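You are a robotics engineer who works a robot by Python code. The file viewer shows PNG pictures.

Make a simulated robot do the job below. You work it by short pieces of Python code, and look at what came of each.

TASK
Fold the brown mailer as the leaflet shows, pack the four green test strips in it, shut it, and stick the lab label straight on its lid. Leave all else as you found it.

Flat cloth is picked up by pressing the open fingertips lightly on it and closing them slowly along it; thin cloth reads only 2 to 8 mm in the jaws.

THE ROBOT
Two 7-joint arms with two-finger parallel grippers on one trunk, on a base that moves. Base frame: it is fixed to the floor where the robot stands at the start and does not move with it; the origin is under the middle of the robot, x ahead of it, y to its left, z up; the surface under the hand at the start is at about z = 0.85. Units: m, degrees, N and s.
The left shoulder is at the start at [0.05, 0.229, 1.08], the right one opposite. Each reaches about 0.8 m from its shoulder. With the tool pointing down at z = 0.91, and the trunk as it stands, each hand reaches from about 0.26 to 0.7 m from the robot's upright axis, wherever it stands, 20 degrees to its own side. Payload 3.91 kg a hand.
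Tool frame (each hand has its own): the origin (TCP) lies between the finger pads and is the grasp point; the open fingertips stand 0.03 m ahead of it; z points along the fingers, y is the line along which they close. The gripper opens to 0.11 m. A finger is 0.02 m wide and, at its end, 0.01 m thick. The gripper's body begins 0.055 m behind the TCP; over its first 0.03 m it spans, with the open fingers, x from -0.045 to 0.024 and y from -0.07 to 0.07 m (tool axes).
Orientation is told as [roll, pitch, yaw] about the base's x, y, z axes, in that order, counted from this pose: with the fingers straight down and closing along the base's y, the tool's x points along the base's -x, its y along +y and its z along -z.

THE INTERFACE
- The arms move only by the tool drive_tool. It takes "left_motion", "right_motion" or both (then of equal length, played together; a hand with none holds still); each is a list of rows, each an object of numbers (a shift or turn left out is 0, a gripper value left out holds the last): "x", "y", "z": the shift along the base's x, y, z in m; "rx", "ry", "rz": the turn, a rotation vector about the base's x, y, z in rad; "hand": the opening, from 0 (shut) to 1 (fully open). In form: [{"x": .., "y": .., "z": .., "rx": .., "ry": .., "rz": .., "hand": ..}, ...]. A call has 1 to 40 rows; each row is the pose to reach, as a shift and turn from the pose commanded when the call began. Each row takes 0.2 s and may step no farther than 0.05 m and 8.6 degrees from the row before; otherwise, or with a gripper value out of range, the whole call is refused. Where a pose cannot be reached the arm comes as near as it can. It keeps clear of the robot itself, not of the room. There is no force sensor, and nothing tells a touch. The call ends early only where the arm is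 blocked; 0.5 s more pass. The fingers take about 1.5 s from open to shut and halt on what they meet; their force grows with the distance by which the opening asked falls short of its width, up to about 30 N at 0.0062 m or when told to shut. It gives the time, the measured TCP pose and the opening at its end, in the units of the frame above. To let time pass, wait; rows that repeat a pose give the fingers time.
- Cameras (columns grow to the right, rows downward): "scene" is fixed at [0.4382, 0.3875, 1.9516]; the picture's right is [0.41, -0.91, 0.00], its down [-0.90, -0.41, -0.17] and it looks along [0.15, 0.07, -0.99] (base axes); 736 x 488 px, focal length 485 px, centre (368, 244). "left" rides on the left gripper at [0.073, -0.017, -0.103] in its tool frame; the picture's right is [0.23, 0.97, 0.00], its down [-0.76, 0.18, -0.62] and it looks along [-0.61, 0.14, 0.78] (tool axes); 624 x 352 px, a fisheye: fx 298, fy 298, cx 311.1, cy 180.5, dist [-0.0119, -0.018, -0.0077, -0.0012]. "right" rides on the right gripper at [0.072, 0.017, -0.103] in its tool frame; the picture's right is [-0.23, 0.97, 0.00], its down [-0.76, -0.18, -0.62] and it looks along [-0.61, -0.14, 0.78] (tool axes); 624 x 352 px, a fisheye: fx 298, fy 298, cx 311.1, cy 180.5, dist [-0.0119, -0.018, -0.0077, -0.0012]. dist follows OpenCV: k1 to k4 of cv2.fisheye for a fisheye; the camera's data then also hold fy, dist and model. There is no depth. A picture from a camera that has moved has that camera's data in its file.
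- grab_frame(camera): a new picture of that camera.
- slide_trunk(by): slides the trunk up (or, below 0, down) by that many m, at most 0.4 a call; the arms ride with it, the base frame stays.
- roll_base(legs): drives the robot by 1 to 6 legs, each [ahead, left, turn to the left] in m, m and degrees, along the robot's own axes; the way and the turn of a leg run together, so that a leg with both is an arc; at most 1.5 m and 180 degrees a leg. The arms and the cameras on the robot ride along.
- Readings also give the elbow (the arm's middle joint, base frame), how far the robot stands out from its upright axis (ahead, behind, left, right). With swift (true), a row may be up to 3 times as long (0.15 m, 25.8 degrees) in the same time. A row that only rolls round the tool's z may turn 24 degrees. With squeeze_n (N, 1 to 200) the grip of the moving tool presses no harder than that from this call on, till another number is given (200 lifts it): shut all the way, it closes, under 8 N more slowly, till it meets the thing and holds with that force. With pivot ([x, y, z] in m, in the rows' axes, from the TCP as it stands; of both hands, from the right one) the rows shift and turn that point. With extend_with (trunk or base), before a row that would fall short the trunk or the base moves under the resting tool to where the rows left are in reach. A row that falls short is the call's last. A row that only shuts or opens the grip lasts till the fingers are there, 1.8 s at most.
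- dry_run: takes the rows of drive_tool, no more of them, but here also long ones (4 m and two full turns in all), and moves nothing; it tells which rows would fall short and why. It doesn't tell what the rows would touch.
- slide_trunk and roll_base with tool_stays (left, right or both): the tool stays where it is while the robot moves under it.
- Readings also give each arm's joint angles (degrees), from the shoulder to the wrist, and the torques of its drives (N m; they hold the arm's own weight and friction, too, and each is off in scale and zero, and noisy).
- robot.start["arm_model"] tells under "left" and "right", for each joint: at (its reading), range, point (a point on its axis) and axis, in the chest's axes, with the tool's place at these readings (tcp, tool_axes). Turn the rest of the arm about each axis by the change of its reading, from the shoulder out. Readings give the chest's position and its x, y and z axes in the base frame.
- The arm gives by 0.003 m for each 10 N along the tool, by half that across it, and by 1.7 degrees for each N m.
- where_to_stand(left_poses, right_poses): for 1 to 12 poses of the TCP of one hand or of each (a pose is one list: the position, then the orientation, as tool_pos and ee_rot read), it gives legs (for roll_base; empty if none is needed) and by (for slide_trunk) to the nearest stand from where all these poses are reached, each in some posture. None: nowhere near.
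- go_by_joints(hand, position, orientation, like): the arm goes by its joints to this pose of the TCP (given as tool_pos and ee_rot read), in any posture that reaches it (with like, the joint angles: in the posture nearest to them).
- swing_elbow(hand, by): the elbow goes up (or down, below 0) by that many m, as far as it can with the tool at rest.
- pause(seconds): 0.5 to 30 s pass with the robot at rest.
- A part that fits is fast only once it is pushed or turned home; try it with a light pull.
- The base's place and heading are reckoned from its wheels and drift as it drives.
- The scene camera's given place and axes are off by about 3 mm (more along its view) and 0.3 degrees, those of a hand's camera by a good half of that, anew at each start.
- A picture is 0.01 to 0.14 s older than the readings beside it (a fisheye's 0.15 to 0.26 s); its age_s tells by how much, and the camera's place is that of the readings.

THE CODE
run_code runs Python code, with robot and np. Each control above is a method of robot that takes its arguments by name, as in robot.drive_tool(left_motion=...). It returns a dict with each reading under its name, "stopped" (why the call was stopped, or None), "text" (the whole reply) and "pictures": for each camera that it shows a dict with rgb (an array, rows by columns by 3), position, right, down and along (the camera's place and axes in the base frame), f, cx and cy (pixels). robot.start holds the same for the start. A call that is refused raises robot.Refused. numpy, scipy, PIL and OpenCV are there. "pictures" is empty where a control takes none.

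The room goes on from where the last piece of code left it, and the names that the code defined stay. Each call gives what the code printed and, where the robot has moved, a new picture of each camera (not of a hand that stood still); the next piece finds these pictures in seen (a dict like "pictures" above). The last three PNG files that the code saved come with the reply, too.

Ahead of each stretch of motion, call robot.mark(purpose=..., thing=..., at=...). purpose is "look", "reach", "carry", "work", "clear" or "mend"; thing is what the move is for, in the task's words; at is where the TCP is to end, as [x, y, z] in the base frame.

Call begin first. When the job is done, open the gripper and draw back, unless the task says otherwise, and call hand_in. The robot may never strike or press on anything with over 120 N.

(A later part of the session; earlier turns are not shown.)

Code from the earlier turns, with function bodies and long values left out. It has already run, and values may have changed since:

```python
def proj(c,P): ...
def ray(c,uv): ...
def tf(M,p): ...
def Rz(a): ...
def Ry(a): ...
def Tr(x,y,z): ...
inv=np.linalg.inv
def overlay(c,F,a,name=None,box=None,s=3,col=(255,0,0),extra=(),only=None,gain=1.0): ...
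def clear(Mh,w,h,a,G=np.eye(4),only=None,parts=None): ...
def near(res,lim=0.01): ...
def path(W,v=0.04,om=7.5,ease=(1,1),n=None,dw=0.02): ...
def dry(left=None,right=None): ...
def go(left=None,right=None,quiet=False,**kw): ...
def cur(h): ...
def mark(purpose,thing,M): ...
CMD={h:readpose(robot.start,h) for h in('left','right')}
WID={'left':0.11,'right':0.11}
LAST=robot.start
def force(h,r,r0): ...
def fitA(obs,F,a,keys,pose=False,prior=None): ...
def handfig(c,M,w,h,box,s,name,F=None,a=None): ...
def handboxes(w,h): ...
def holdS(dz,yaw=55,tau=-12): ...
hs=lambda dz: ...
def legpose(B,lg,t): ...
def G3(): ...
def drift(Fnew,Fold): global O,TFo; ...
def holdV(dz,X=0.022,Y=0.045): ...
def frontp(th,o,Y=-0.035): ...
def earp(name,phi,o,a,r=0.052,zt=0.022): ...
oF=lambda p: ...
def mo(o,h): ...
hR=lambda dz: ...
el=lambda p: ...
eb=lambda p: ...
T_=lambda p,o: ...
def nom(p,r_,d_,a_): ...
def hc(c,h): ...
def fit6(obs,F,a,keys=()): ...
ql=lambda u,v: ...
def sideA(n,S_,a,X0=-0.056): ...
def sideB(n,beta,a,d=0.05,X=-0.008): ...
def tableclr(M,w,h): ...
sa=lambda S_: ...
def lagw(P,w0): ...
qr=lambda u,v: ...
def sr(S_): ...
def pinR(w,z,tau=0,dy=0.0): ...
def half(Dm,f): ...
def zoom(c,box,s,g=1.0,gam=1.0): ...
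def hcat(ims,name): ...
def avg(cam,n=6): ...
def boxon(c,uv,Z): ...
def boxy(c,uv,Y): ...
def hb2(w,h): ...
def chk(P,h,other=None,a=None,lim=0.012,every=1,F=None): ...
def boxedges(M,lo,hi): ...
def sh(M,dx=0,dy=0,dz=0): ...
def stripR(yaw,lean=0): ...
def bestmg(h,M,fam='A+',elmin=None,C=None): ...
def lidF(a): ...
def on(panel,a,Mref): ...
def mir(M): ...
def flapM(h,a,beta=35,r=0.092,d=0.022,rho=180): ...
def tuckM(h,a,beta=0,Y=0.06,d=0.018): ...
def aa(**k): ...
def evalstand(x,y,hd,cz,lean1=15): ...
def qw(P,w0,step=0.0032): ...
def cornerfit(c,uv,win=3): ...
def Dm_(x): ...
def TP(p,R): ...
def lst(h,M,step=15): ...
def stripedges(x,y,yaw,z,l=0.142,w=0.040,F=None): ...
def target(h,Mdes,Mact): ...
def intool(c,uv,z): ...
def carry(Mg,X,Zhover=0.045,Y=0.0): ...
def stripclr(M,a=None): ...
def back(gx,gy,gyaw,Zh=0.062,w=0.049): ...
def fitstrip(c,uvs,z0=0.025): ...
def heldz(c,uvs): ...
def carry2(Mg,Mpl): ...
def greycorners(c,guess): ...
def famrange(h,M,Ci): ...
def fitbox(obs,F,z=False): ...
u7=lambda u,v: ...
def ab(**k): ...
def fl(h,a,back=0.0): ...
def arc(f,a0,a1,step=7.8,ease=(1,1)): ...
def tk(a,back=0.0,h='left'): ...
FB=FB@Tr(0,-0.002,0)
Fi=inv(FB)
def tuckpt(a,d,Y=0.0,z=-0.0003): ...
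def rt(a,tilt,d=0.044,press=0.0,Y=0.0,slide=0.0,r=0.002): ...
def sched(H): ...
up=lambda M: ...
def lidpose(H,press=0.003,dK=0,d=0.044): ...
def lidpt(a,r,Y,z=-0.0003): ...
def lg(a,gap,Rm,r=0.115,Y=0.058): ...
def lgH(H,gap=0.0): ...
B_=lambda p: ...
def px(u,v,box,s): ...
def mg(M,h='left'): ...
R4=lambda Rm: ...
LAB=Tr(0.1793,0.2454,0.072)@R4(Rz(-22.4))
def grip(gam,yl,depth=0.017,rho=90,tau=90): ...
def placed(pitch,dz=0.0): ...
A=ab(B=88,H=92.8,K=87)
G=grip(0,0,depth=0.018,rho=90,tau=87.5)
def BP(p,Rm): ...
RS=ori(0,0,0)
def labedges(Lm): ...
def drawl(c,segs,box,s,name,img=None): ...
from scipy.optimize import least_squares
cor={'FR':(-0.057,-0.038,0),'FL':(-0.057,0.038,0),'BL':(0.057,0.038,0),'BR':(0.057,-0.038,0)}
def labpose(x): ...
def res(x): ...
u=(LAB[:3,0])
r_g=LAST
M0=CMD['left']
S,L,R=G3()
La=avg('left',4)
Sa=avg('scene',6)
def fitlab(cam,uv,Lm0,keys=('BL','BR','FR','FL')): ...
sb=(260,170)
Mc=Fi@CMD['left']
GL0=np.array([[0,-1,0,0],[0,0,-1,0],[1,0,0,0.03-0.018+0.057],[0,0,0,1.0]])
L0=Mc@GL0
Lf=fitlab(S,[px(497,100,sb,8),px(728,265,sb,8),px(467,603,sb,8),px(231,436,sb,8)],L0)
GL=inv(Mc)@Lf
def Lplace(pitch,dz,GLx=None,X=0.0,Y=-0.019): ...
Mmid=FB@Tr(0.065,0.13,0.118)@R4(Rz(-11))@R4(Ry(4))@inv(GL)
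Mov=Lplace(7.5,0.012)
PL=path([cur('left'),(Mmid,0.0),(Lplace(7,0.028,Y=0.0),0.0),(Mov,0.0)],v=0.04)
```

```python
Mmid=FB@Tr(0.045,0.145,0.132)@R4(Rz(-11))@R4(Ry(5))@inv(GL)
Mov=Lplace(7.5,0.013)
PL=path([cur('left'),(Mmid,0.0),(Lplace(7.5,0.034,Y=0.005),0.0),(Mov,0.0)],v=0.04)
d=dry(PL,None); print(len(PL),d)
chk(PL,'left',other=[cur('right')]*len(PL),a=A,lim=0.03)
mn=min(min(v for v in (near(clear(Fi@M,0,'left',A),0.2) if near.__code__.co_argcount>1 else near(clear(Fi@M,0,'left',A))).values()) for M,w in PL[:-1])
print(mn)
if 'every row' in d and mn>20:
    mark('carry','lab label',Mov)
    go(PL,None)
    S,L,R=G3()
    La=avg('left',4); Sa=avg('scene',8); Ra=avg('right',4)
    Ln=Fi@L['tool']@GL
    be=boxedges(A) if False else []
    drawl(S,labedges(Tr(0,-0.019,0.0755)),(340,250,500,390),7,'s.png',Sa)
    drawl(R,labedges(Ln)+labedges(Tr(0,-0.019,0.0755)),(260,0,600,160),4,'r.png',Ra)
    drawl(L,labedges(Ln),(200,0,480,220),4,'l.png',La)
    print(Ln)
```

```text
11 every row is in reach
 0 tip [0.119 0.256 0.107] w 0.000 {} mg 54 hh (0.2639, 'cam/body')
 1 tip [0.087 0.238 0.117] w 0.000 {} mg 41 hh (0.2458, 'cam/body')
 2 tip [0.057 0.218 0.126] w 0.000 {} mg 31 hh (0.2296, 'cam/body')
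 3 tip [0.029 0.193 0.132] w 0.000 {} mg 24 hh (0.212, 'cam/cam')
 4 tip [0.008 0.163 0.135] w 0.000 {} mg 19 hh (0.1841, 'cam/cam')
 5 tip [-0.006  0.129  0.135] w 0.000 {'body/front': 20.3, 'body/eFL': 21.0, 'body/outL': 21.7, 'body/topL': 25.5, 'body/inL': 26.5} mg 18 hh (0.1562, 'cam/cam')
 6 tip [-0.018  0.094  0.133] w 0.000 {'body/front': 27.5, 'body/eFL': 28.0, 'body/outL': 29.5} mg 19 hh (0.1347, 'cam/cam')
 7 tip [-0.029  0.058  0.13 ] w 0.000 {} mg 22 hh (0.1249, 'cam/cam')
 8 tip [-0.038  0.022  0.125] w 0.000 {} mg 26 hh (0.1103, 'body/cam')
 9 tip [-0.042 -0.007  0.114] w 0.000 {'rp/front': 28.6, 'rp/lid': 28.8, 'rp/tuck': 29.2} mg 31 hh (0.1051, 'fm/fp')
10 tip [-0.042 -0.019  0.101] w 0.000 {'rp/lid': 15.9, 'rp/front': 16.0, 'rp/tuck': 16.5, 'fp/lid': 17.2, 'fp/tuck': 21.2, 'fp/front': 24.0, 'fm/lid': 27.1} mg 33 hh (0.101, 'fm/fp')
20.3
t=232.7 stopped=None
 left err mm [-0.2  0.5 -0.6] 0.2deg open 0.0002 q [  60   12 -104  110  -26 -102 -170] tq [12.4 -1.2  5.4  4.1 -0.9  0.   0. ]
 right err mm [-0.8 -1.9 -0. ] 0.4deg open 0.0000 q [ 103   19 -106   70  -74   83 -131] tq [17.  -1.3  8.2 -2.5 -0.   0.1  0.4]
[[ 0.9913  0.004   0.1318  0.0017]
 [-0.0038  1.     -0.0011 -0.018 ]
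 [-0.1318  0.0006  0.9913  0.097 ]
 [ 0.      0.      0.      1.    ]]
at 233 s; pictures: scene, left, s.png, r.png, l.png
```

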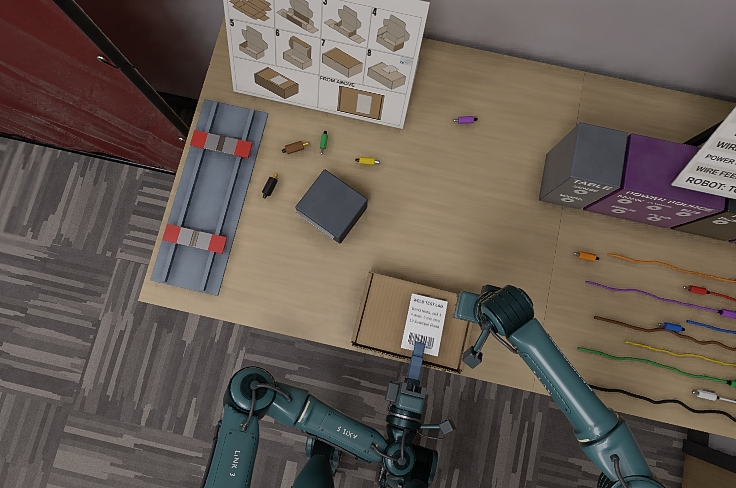

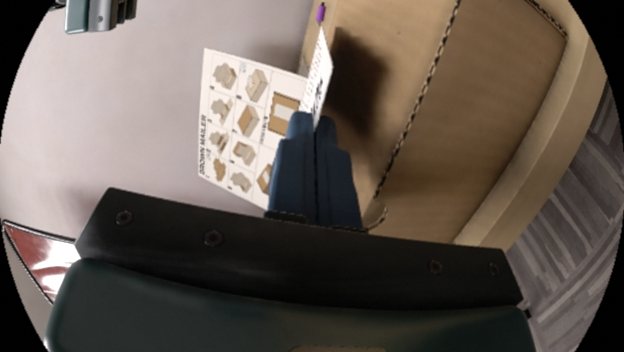

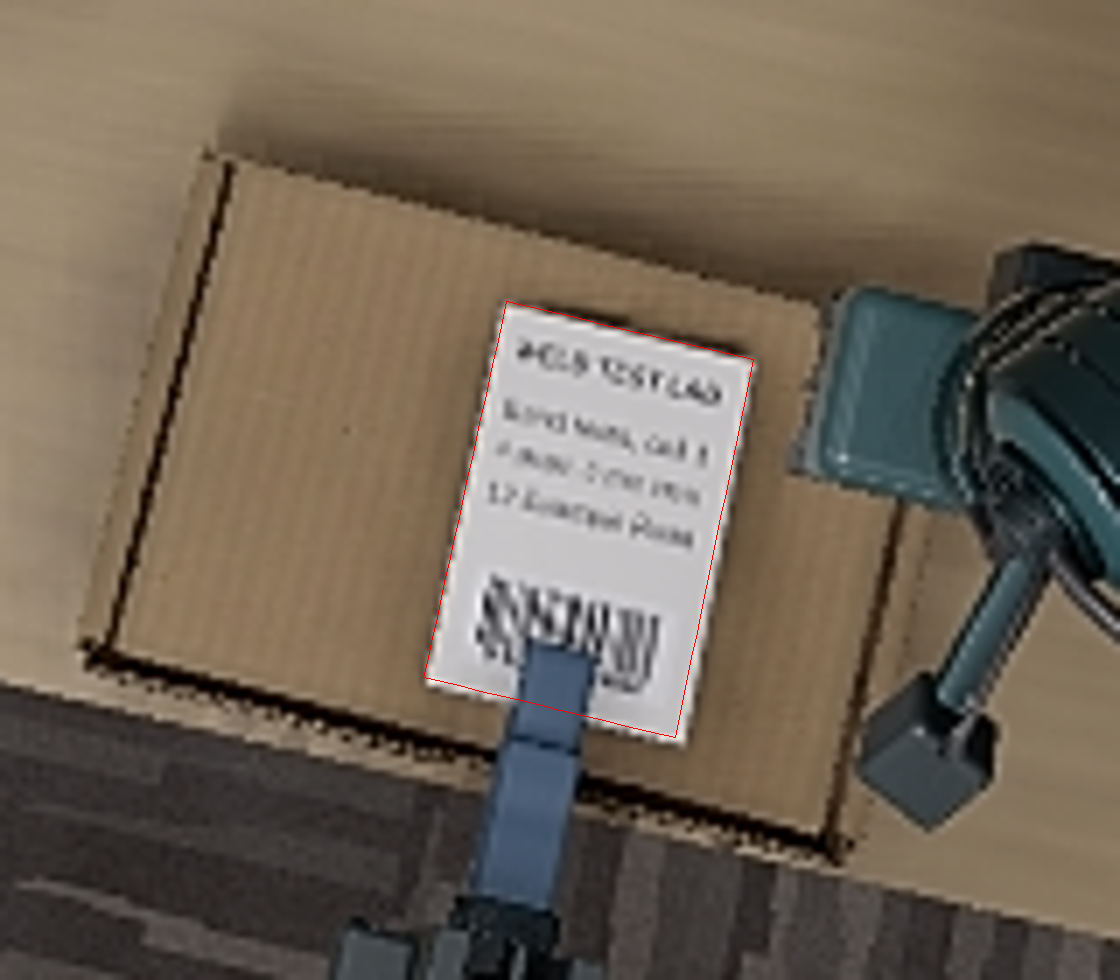

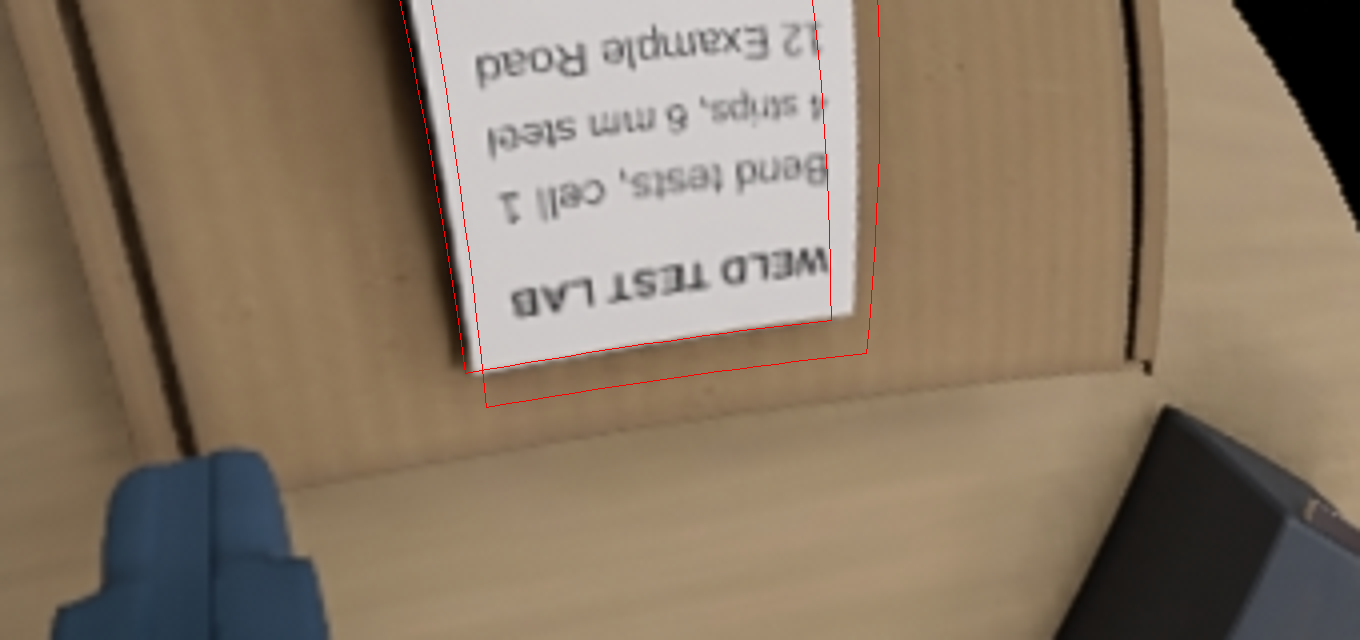

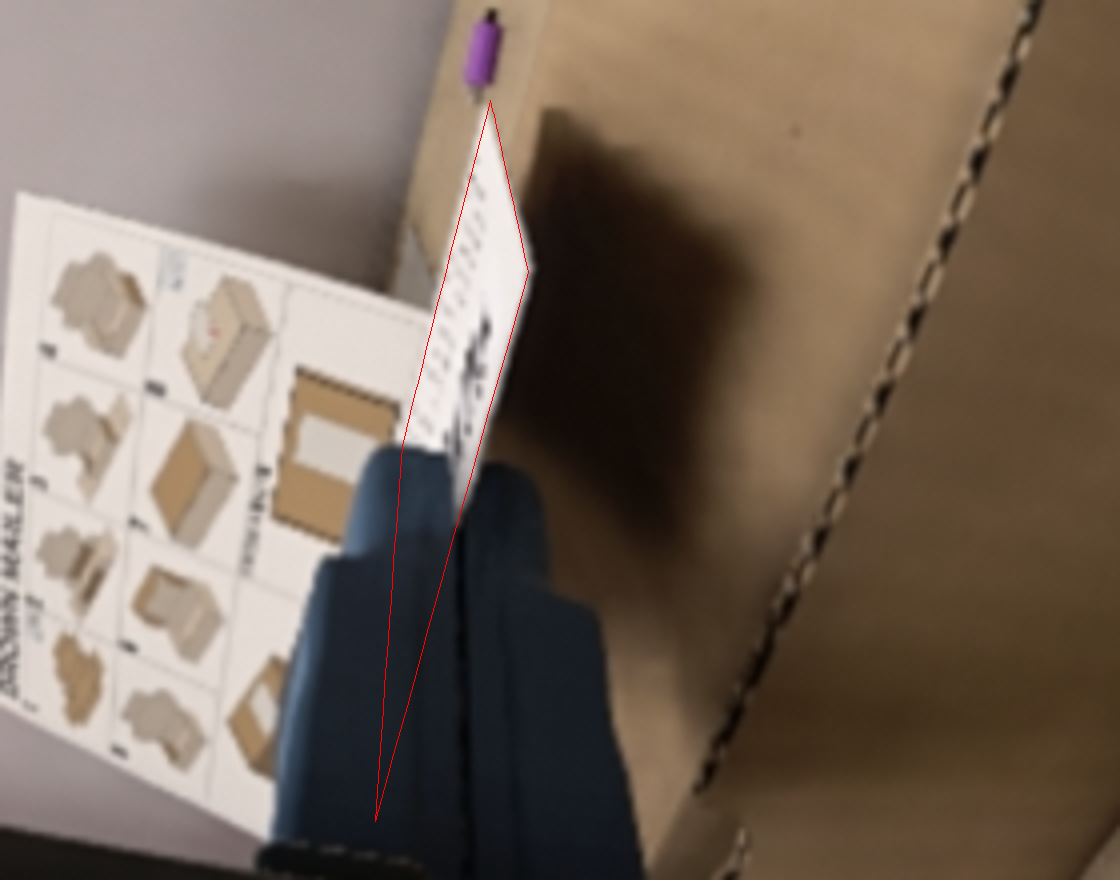

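```python
from scipy.ndimage import map_coordinates
def gray(im): return np.asarray(im,float).mean(2)
def edgefit(c,img,p,q,nrm,mode='step',rng=0.007,n=40):
    """find an edge near the 3-D segment p-q (box frame); returns offsets along nrm (m) at the two ends"""
    g=gray(img); ts=np.linspace(0.08,0.92,n); ss=np.linspace(-rng,rng,141); out=[]
    for t in ts:
        P=np.array(p)*(1-t)+np.array(q)*t
        uv=proj(c,tf(FB,P+ss[:,None]*np.array(nrm)))
        v=map_coordinates(g,[uv[:,1],uv[:,0]],order=3)
        if mode=='dark': w=np.clip(np.median(v)-v-0.4*(np.median(v)-v.min()),0,None)
        else:
            dv=np.abs(np.gradient(v)); w=np.clip(dv-0.6*dv.max(),0,None)
        out.append((w*ss).sum()/w.sum())
    out=np.array(out); k=np.polyfit(ts,out,1); r=out-np.polyval(k,ts); ok=np.abs(r)<2.5*r.std()+1e-5
    k=np.polyfit(ts[ok],out[ok],1)
    Ln_=np.linalg.norm(np.array(q)-np.array(p))
    return round(1000*np.polyval(k,0.5),2), round(np.degrees(k[0]/Ln_),2), round(1000*r[ok].std(),2)
Sa=avg('scene',16)
print('lid left gap ',edgefit(S,Sa,(-0.07,0.1085,0.075),(0.078,0.1085,0.075),(0,1,0),'dark',0.006))
print('lid right gap',edgefit(S,Sa,(-0.07,-0.1085,0.075),(0.025,-0.1085,0.075),(0,1,0),'dark',0.006))
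print('lid front gap',edgefit(S,Sa,(-0.076,0.0,0.075),(-0.076,0.1,0.075),(-1,0,0),'dark',0.008),edgefit(S,Sa,(-0.076,-0.1,0.075),(-0.076,-0.04,0.075),(-1,0,0),'dark',0.008))
print('back edge    ',edgefit(S,Sa,(0.08,-0.06,0.075),(0.08,0.1,0.075),(-1,0,0),'step',0.008))
c=lambda k:tf(Ln,np.array([cor[k]]))[0]
print('label left ',edgefit(S,Sa,c('FL'),c('BL'),(0,1,0),'step',0.005))
print('label right',edgefit(S,Sa,c('FR'),c('BR'),(0,1,0),'step',0.005))
print('label back ',edgefit(S,Sa,c('BR'),c('BL'),(-1,0,0),'step',0.005))
print('Ln yaw',np.degrees(np.arctan2(Ln[1,0],Ln[0,0])))
print('R: label left ',edgefit(R,Ra,c('BL')*0.6+c('FL')*0.4,c('BL'),(0,1,0),'step',0.007))
print('R: label right',edgefit(R,Ra,c('BR')*0.55+c('FR')*0.45,c('BR'),(0,1,0),'step',0.007))
print('R: label back ',edgefit(R,Ra,c('BR'),c('BL'),(-1,0,0),'step',0.009))
print('R: lid left gap',edgefit(R,Ra,(0.0,0.1085,0.075),(0.078,0.1085,0.075),(0,1,0),'dark',0.006))
print('R: lid right gap',edgefit(R,Ra,(-0.01,-0.1085,0.075),(0.07,-0.1085,0.075),(0,1,0),'dark',0.006))
print('R: back edge',edgefit(R,Ra,(0.078,-0.08,0.075),(0.078,0.1,0.075),(-1,0,0),'step',0.008))
overlay(L,FB,A,'l.png',(280,0,600,260),3.6)
```

```text
lid left gap  (np.float64(2.0), np.float64(-1.01), np.float64(0.2))
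lid right gap (np.float64(0.4), np.float64(-0.19), np.float64(0.87))
lid front gap (np.float64(-1.56), np.float64(-0.98), np.float64(0.41)) (np.float64(0.7), np.float64(-1.12), np.float64(0.31))
back edge     (np.float64(1.09), np.float64(-1.09), np.float64(0.39))
label left  (np.float64(0.56), np.float64(0.47), np.float64(0.34))
label right (np.float64(0.53), np.float64(0.43), np.float64(0.3))
label back  (np.float64(3.02), np.float64(0.36), np.float64(0.25))
Ln yaw -0.22082526063226857
R: label left  (np.float64(-4.15), np.float64(1.63), np.float64(0.37))
R: label right (np.float64(-1.88), np.float64(2.12), np.float64(0.54))
R: label back  (np.float64(7.52), np.float64(1.27), np.float64(0.12))
R: lid left gap (np.float64(-3.52), np.float64(0.59), np.float64(0.06))
R: lid right gap (np.float64(-2.07), np.float64(-0.58), np.float64(0.07))
R: back edge (np.float64(2.43), np.float64(-0.29), np.float64(0.3))
at 233 s; pictures: l.png
```

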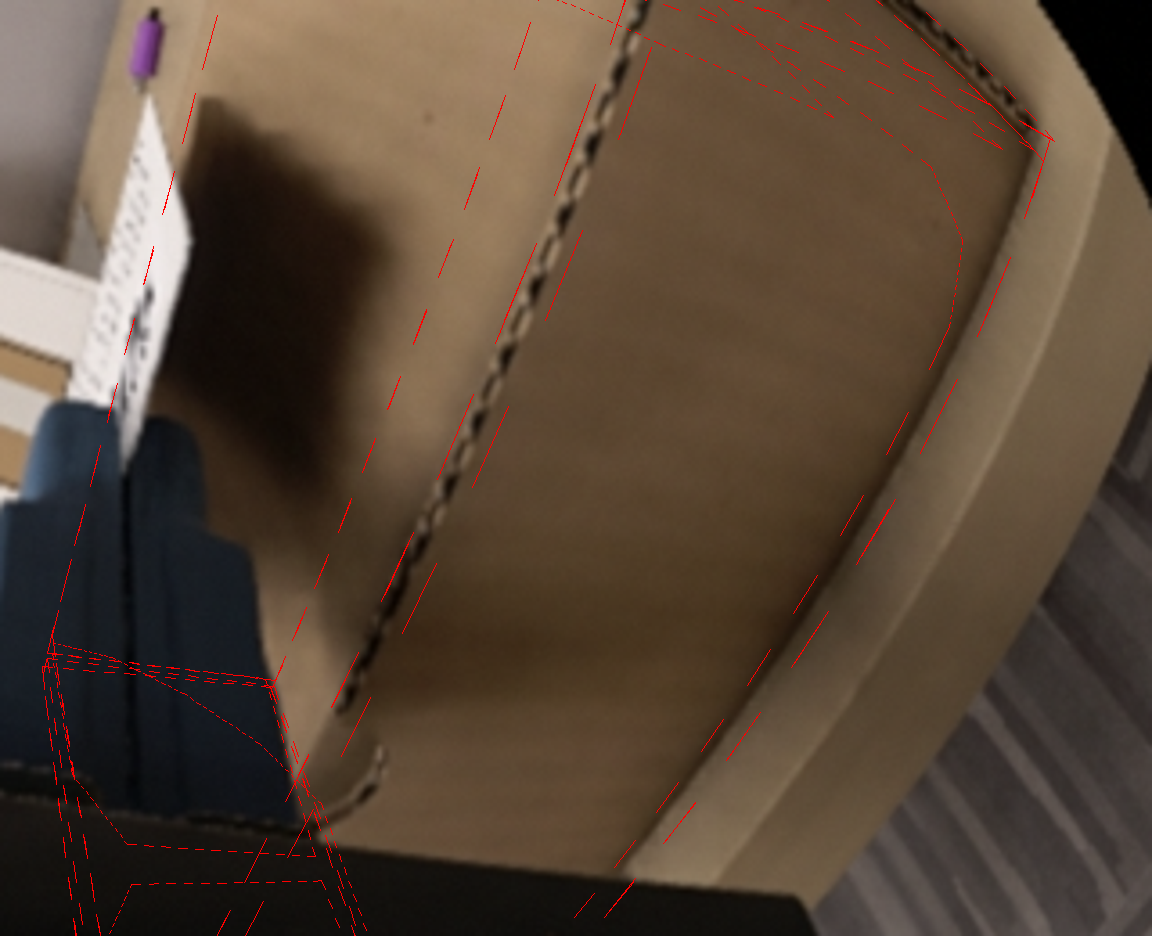

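```python
Lc=Fi@CMD['left']@GL
far=tf(Lc,np.array([[0.057,0,0]]))[0]; ctr=Lc[:3,3]
T=Tr(0.0005,0,-0.0125)@Tr(*ctr)@R4(Rz(-1.3))@Tr(*-ctr)@Tr(*far)@R4(Ry(0.5))@Tr(*-far)
Mlay=FB@T@Fi@CMD['left']
Mr=BP((0.038,-0.022,0.085),RS)
PR=qw(path([cur('right'),(BP((0.038,-0.035,0.118),RS),0.03),(Mr,0.036)],v=0.035),WID['right'])
n=len(PR)
Mhalf=FB@Tr(0,0,0.006)@T@Fi@CMD['left']
PL=path([cur('left'),(Mhalf,0.0),(Mlay,0.0)],n=n)
print(n,dry(PL,PR))
chk(PL,'left',other=PR,a=A,lim=0.012); chk(PR,'right',a=A,lim=0.012)
mark('carry','lab label',Mlay)
go(PL,PR)
r_hov=LAST
S,L,R=G3()
La=avg('left',4); Sa=avg('scene',8); Ra=avg('right',4)
Ln=Fi@L['tool']@GL
drawl(R,labedges(Tr(-0.002,-0.022,0.0755)),(160,0,500,220),3.6,'r.png',Ra)
drawl(L,labedges(Ln),(240,0,440,220),5,'l.png',La)
print(Ln); print(Fi@R['tool'])
```

```text
5 every row is in reach
 0 tip [-0.041 -0.018  0.101] w 0.000 {} mg 34 hh (0.0904, 'fm/fp')
 1 tip [-0.041 -0.018  0.098] w 0.000 {} mg 34 hh (0.0753, 'fm/fp')
 2 tip [-0.041 -0.018  0.095] w 0.000 {'rp/lid': 9.4, 'rp/front': 9.7, 'rp/tuck': 10.1, 'fp/lid': 10.5} mg 34 hh (0.0692, 'fm/fp')
 3 tip [-0.041 -0.018  0.091] w 0.000 {'rp/lid': 6.2, 'rp/front': 6.5, 'rp/tuck': 7.0, 'fp/lid': 7.3} mg 34 hh (0.0674, 'fm/fp')
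 4 tip [-0.041 -0.018  0.09 ] w 0.000 {'rp/lid': 4.4, 'rp/front': 4.8, 'rp/tuck': 5.3, 'fp/lid': 5.7, 'fp/tuck': 10.8} mg 34 hh (0.0676, 'fm/fp')
 0 tip [ 0.039 -0.086  0.148] w 0.007 {} mg 33
 1 tip [ 0.039 -0.059  0.138] w 0.019 {} mg 34
 2 tip [ 0.038 -0.036  0.119] w 0.029 {} mg 30
 3 tip [ 0.038 -0.025  0.098] w 0.036 {} mg 30
 4 tip [ 0.038 -0.022  0.085] w 0.036 {'fp/lid': 9.5, 'fm/lid': 9.5} mg 29
t=234.2 stopped=None
 left err mm [-2.2  0.1 -0.7] 0.3deg open 0.0002 q [  59   13 -105  109  -26 -100 -169] tq [11.6 -2.1  5.1  3.7 -0.9 -0.1  0.1]
 right err mm [-0.1 -3.1  1.2] 0.3deg open 0.0353 q [  95    6 -107   60  -77   78 -127] tq [17.7 -0.8  7.6 -2.  -0.1  0.   0.4]
[[ 0.9902  0.0213  0.1383  0.0002]
 [-0.0213  0.9997 -0.0023 -0.0185]
 [-0.1383 -0.0006  0.9905  0.0851]
 [ 0.      0.      0.      1.    ]]
[[-1.      0.0051  0.0026  0.0371]
 [ 0.005   1.0001 -0.0016 -0.0246]
 [-0.0027 -0.0015 -1.0001  0.1148]
 [ 0.      0.      0.      1.    ]]
at 234 s; pictures: scene, right, left, r.png, l.png
```

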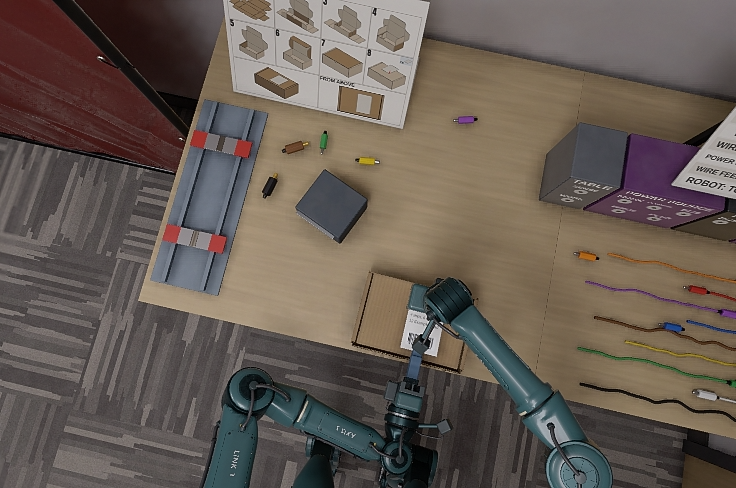

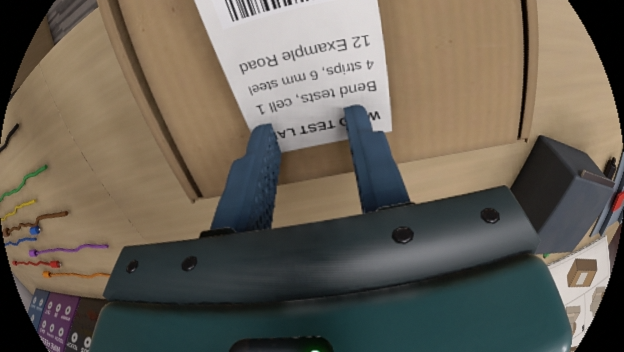

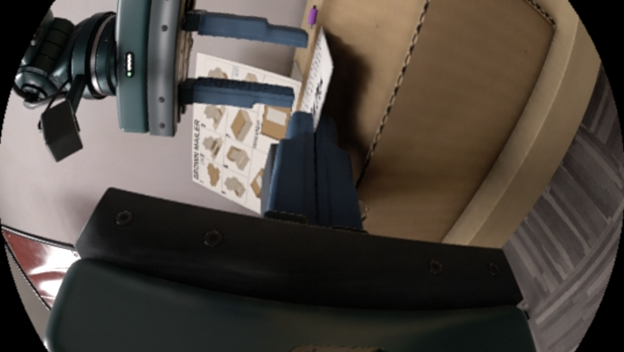

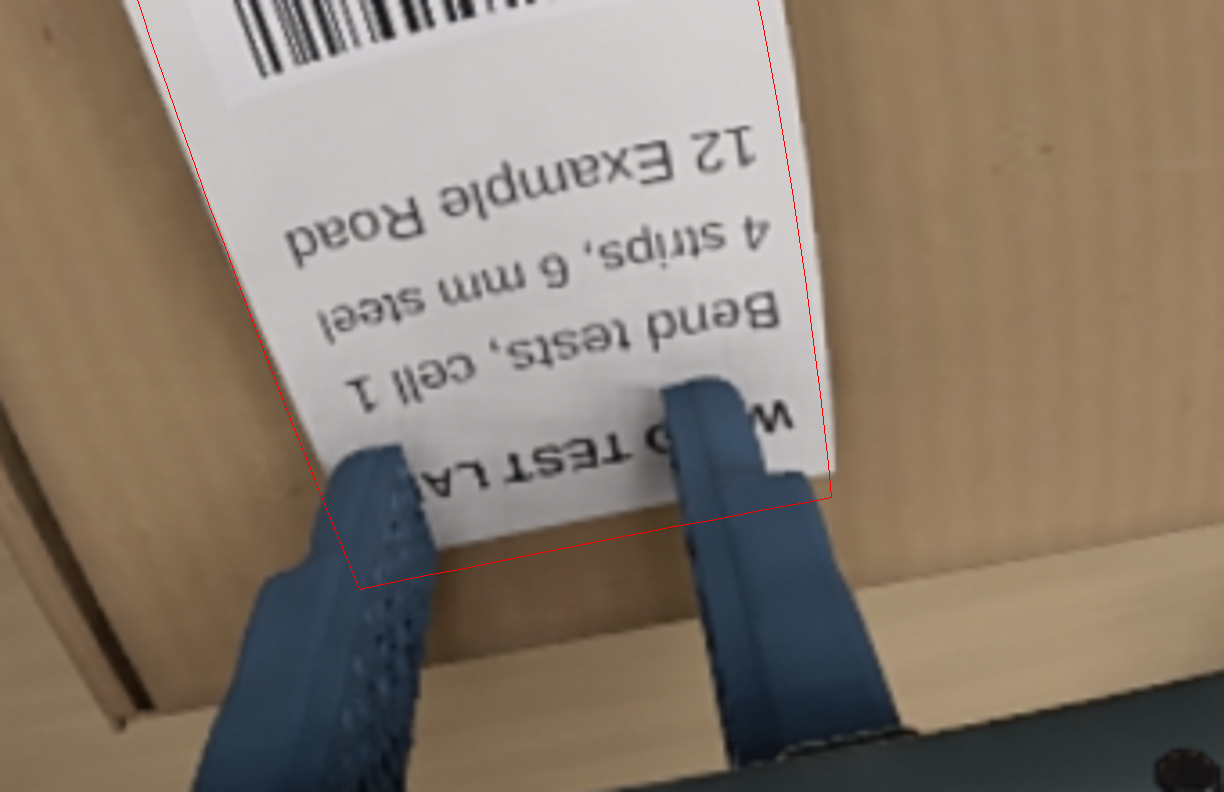

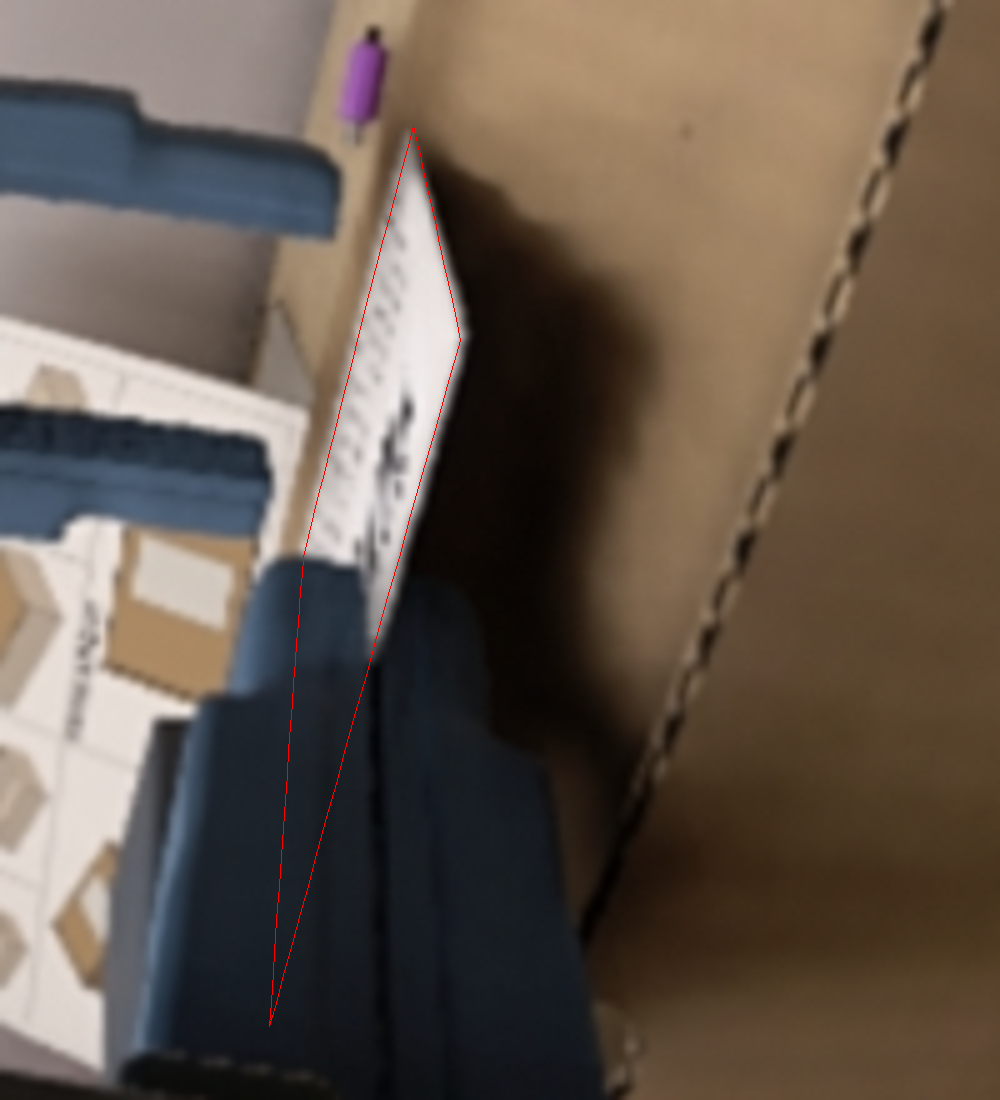

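```python
c=lambda k:tf(Ln,np.array([cor[k]]))[0]
print('Ln yaw',np.degrees(np.arctan2(Ln[1,0],Ln[0,0])))
print('R: label left ',edgefit(R,Ra,c('BL')*0.35+c('FL')*0.65,c('BL'),(0,1,0),'step',0.005))
print('R: label right',edgefit(R,Ra,c('BR')*0.35+c('FR')*0.65,c('BR')*0.75+c('FR')*0.25,(0,1,0),'step',0.005))
print('R: label back ',edgefit(R,Ra,c('BR')*0.8+c('BL')*0.2,c('BR')*0.35+c('BL')*0.65,(-1,0,0),'step',0.012))
print('R: lid left gap',edgefit(R,Ra,(-0.01,0.1085,0.075),(0.075,0.1085,0.075),(0,1,0),'dark',0.006))
print('R: lid right gap',edgefit(R,Ra,(-0.03,-0.1085,0.075),(0.07,-0.1085,0.075),(0,1,0),'dark',0.006))
print('R: back edge',edgefit(R,Ra,(0.078,0.03,0.075),(0.078,0.1,0.075),(-1,0,0),'step',0.008))
Rt=Fi@R['tool']
for nm,uv,yy in(('right finger',px(333,238,(240,0),5),-0.0177),('left finger',px(272,480,(240,0),5),0.0177)):
    p=tf(Rt,np.array([[0.01,yy,0.03]]))[0]
    o=tf(Fi,np.array([L['position']]))[0]; dd=Fi[:3,:3]@ray(L,uv) if np.ndim(ray(L,uv))==1 else Fi[:3,:3]@ray(L,uv)[-1]
    s_=(p[0]-o[0])/dd[0]; q=o+s_*dd
    print(nm,p,q,'gap to label',tf(inv(Ln),np.array([q]))[0])
```

```text
Ln yaw -1.2297269392275856
R: label left  (np.float64(-2.41), np.float64(1.18), np.float64(0.1))
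R: label right (np.float64(0.52), np.float64(0.95), np.float64(0.05))
R: label back  (np.float64(7.0), np.float64(1.07), np.float64(0.11))
R: lid left gap (np.float64(-3.58), np.float64(0.55), np.float64(0.05))
R: lid right gap (np.float64(1.1), np.float64(-1.57), np.float64(0.09))
R: back edge (np.float64(3.76), np.float64(-0.32), np.float64(0.17))
right finger [ 0.027  -0.0422  0.0848] [ 0.027  -0.0437  0.0901] gap to label [ 0.0264 -0.0246  0.0087]
left finger [ 0.0272 -0.0068  0.0847] [ 0.0272 -0.007   0.0906] gap to label [0.0257 0.012  0.0092]
at 234 s; pictures: none, as the robot has not moved
```

```python
M0=CMD['right']
PR=[(sh(M0,0.002,0.003,-0.004),0.036),(sh(M0,0.003,0.004,-0.009),0.036),(sh(M0,0.003,0.004,-0.0118),0.036)]
mark('work','lab label',PR[-1][0])
go(None,PR)
S,L,R=G3()
La=avg('left',4); Ra=avg('right',4)
Ln=Fi@L['tool']@GL
drawl(R,labedges(Tr(-0.002,-0.022,0.0755)),(160,0,500,220),3.6,'r.png',Ra)
drawl(L,labedges(Ln),(240,0,400,160),7,'l.png',La)
print(Ln); print(Fi@R['tool'], (Fi@CMD['right'])[:3,3]); print(force('right',LAST,r_hov),force('left',LAST,r_hov))
```

```text
t=235.1 stopped=None
 left err mm [-2.1  0.1 -0.7] 0.2deg open 0.0002 q [  59   13 -105  109  -26 -100 -169] tq [11.8 -2.2  5.6  4.4 -1.4  0.1  0.1]
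 right err mm [-1.  -2.6  6.6] 0.3deg open 0.0356 q [  94    5 -107   58  -77   78 -128] tq [12.8 -3.2  5.5 -2.3 -0.2 -0.5  0.4]
[[ 0.9901  0.021   0.1387  0.0004]
 [-0.0208  0.9997 -0.003  -0.0185]
 [-0.1388  0.0001  0.9904  0.085 ]
 [ 0.      0.      0.      1.    ]]
[[-1.      0.0058  0.0006  0.0404]
 [ 0.0058  1.0001  0.0009 -0.0201]
 [-0.0007  0.001  -1.0001  0.1084]
 [ 0.      0.      0.      1.    ]] [ 0.041  -0.018   0.1032]
[  2.827    4.9538 -11.7653] [-1.6383  0.115   1.8888]
at 235 s; pictures: scene, right, r.png, l.png
```

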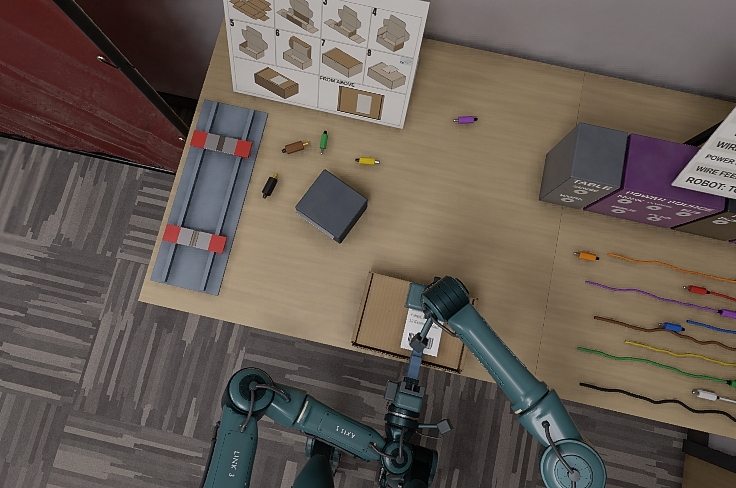

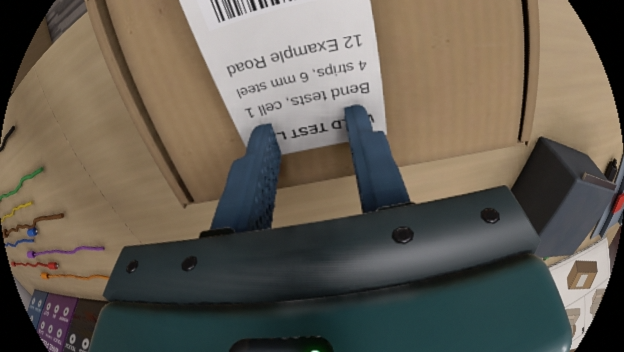

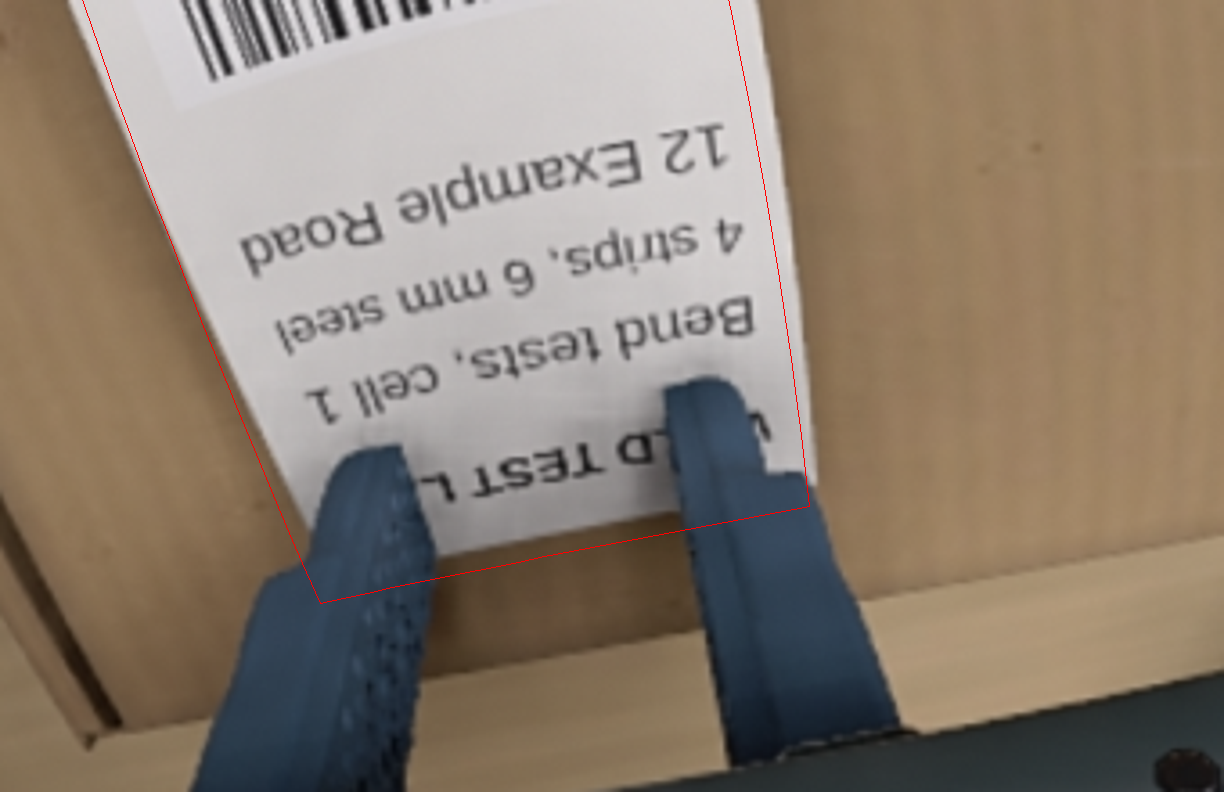

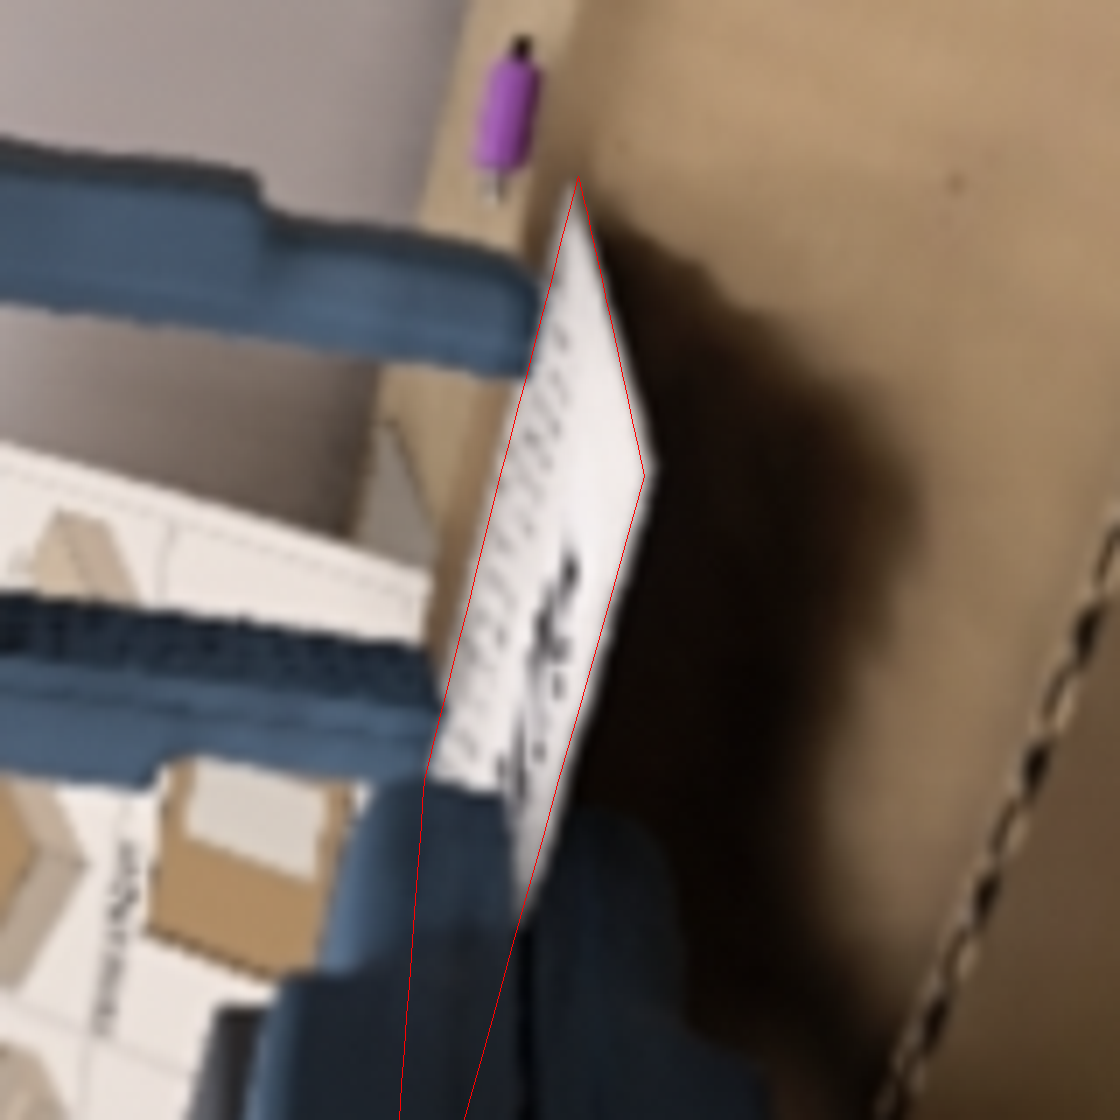

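```python
M0=CMD['left']
def back(b,up=0.0025): return sh(M0@Tr(0,0,-b),dz=up)
PL=[(back(0,0.002),0.007),(back(0.005),0.007),(back(0.013),0.007),(back(0.021),0.007),(back(0.032),0.007),(back(0.05,0.004),0.007),(back(0.06,0.006),0.007)]
print(dry(PL,None))
mark('clear','lab label',PL[-1][0])
go(PL,None)
S,L,R=G3()
La=avg('left',4); Ra=avg('right',4)
drawl(R,labedges(Tr(-0.002,-0.022,0.0755)),(160,0,500,220),3.6,'r.png',Ra)
drawl(L,labedges(Tr(0,-0.019,0.0755)),(240,0,440,200),5.5,'l.png',La)
print(Fi@R['tool'], (Fi@CMD['right'])[:3,3]); print(force('right',LAST,r_hov))
```

```text
every row is in reach
t=236.8 stopped=None
 left err mm [-0.9 -1.4  0.9] 0.2deg open 0.0081 q [  57   11 -108  118  -30 -111 -173] tq [10.  -2.3  4.7  3.7 -1.  -0.   0.1]
 right err mm [-0.8 -3.4  3.5] 0.3deg open 0.0355 q [  94    5 -107   58  -78   78 -128] tq [15.4 -1.1  6.2 -1.4 -0.  -0.   0.4]
[[-1.      0.0046  0.0045  0.0397]
 [ 0.0045  1.0001  0.0012 -0.0202]
 [-0.0046  0.0012 -1.      0.1054]
 [ 0.      0.      0.      1.    ]] [ 0.041  -0.018   0.1032]
[-0.4157  0.1281 -4.6535]
at 237 s; pictures: scene, right, left, r.png, l.png
```

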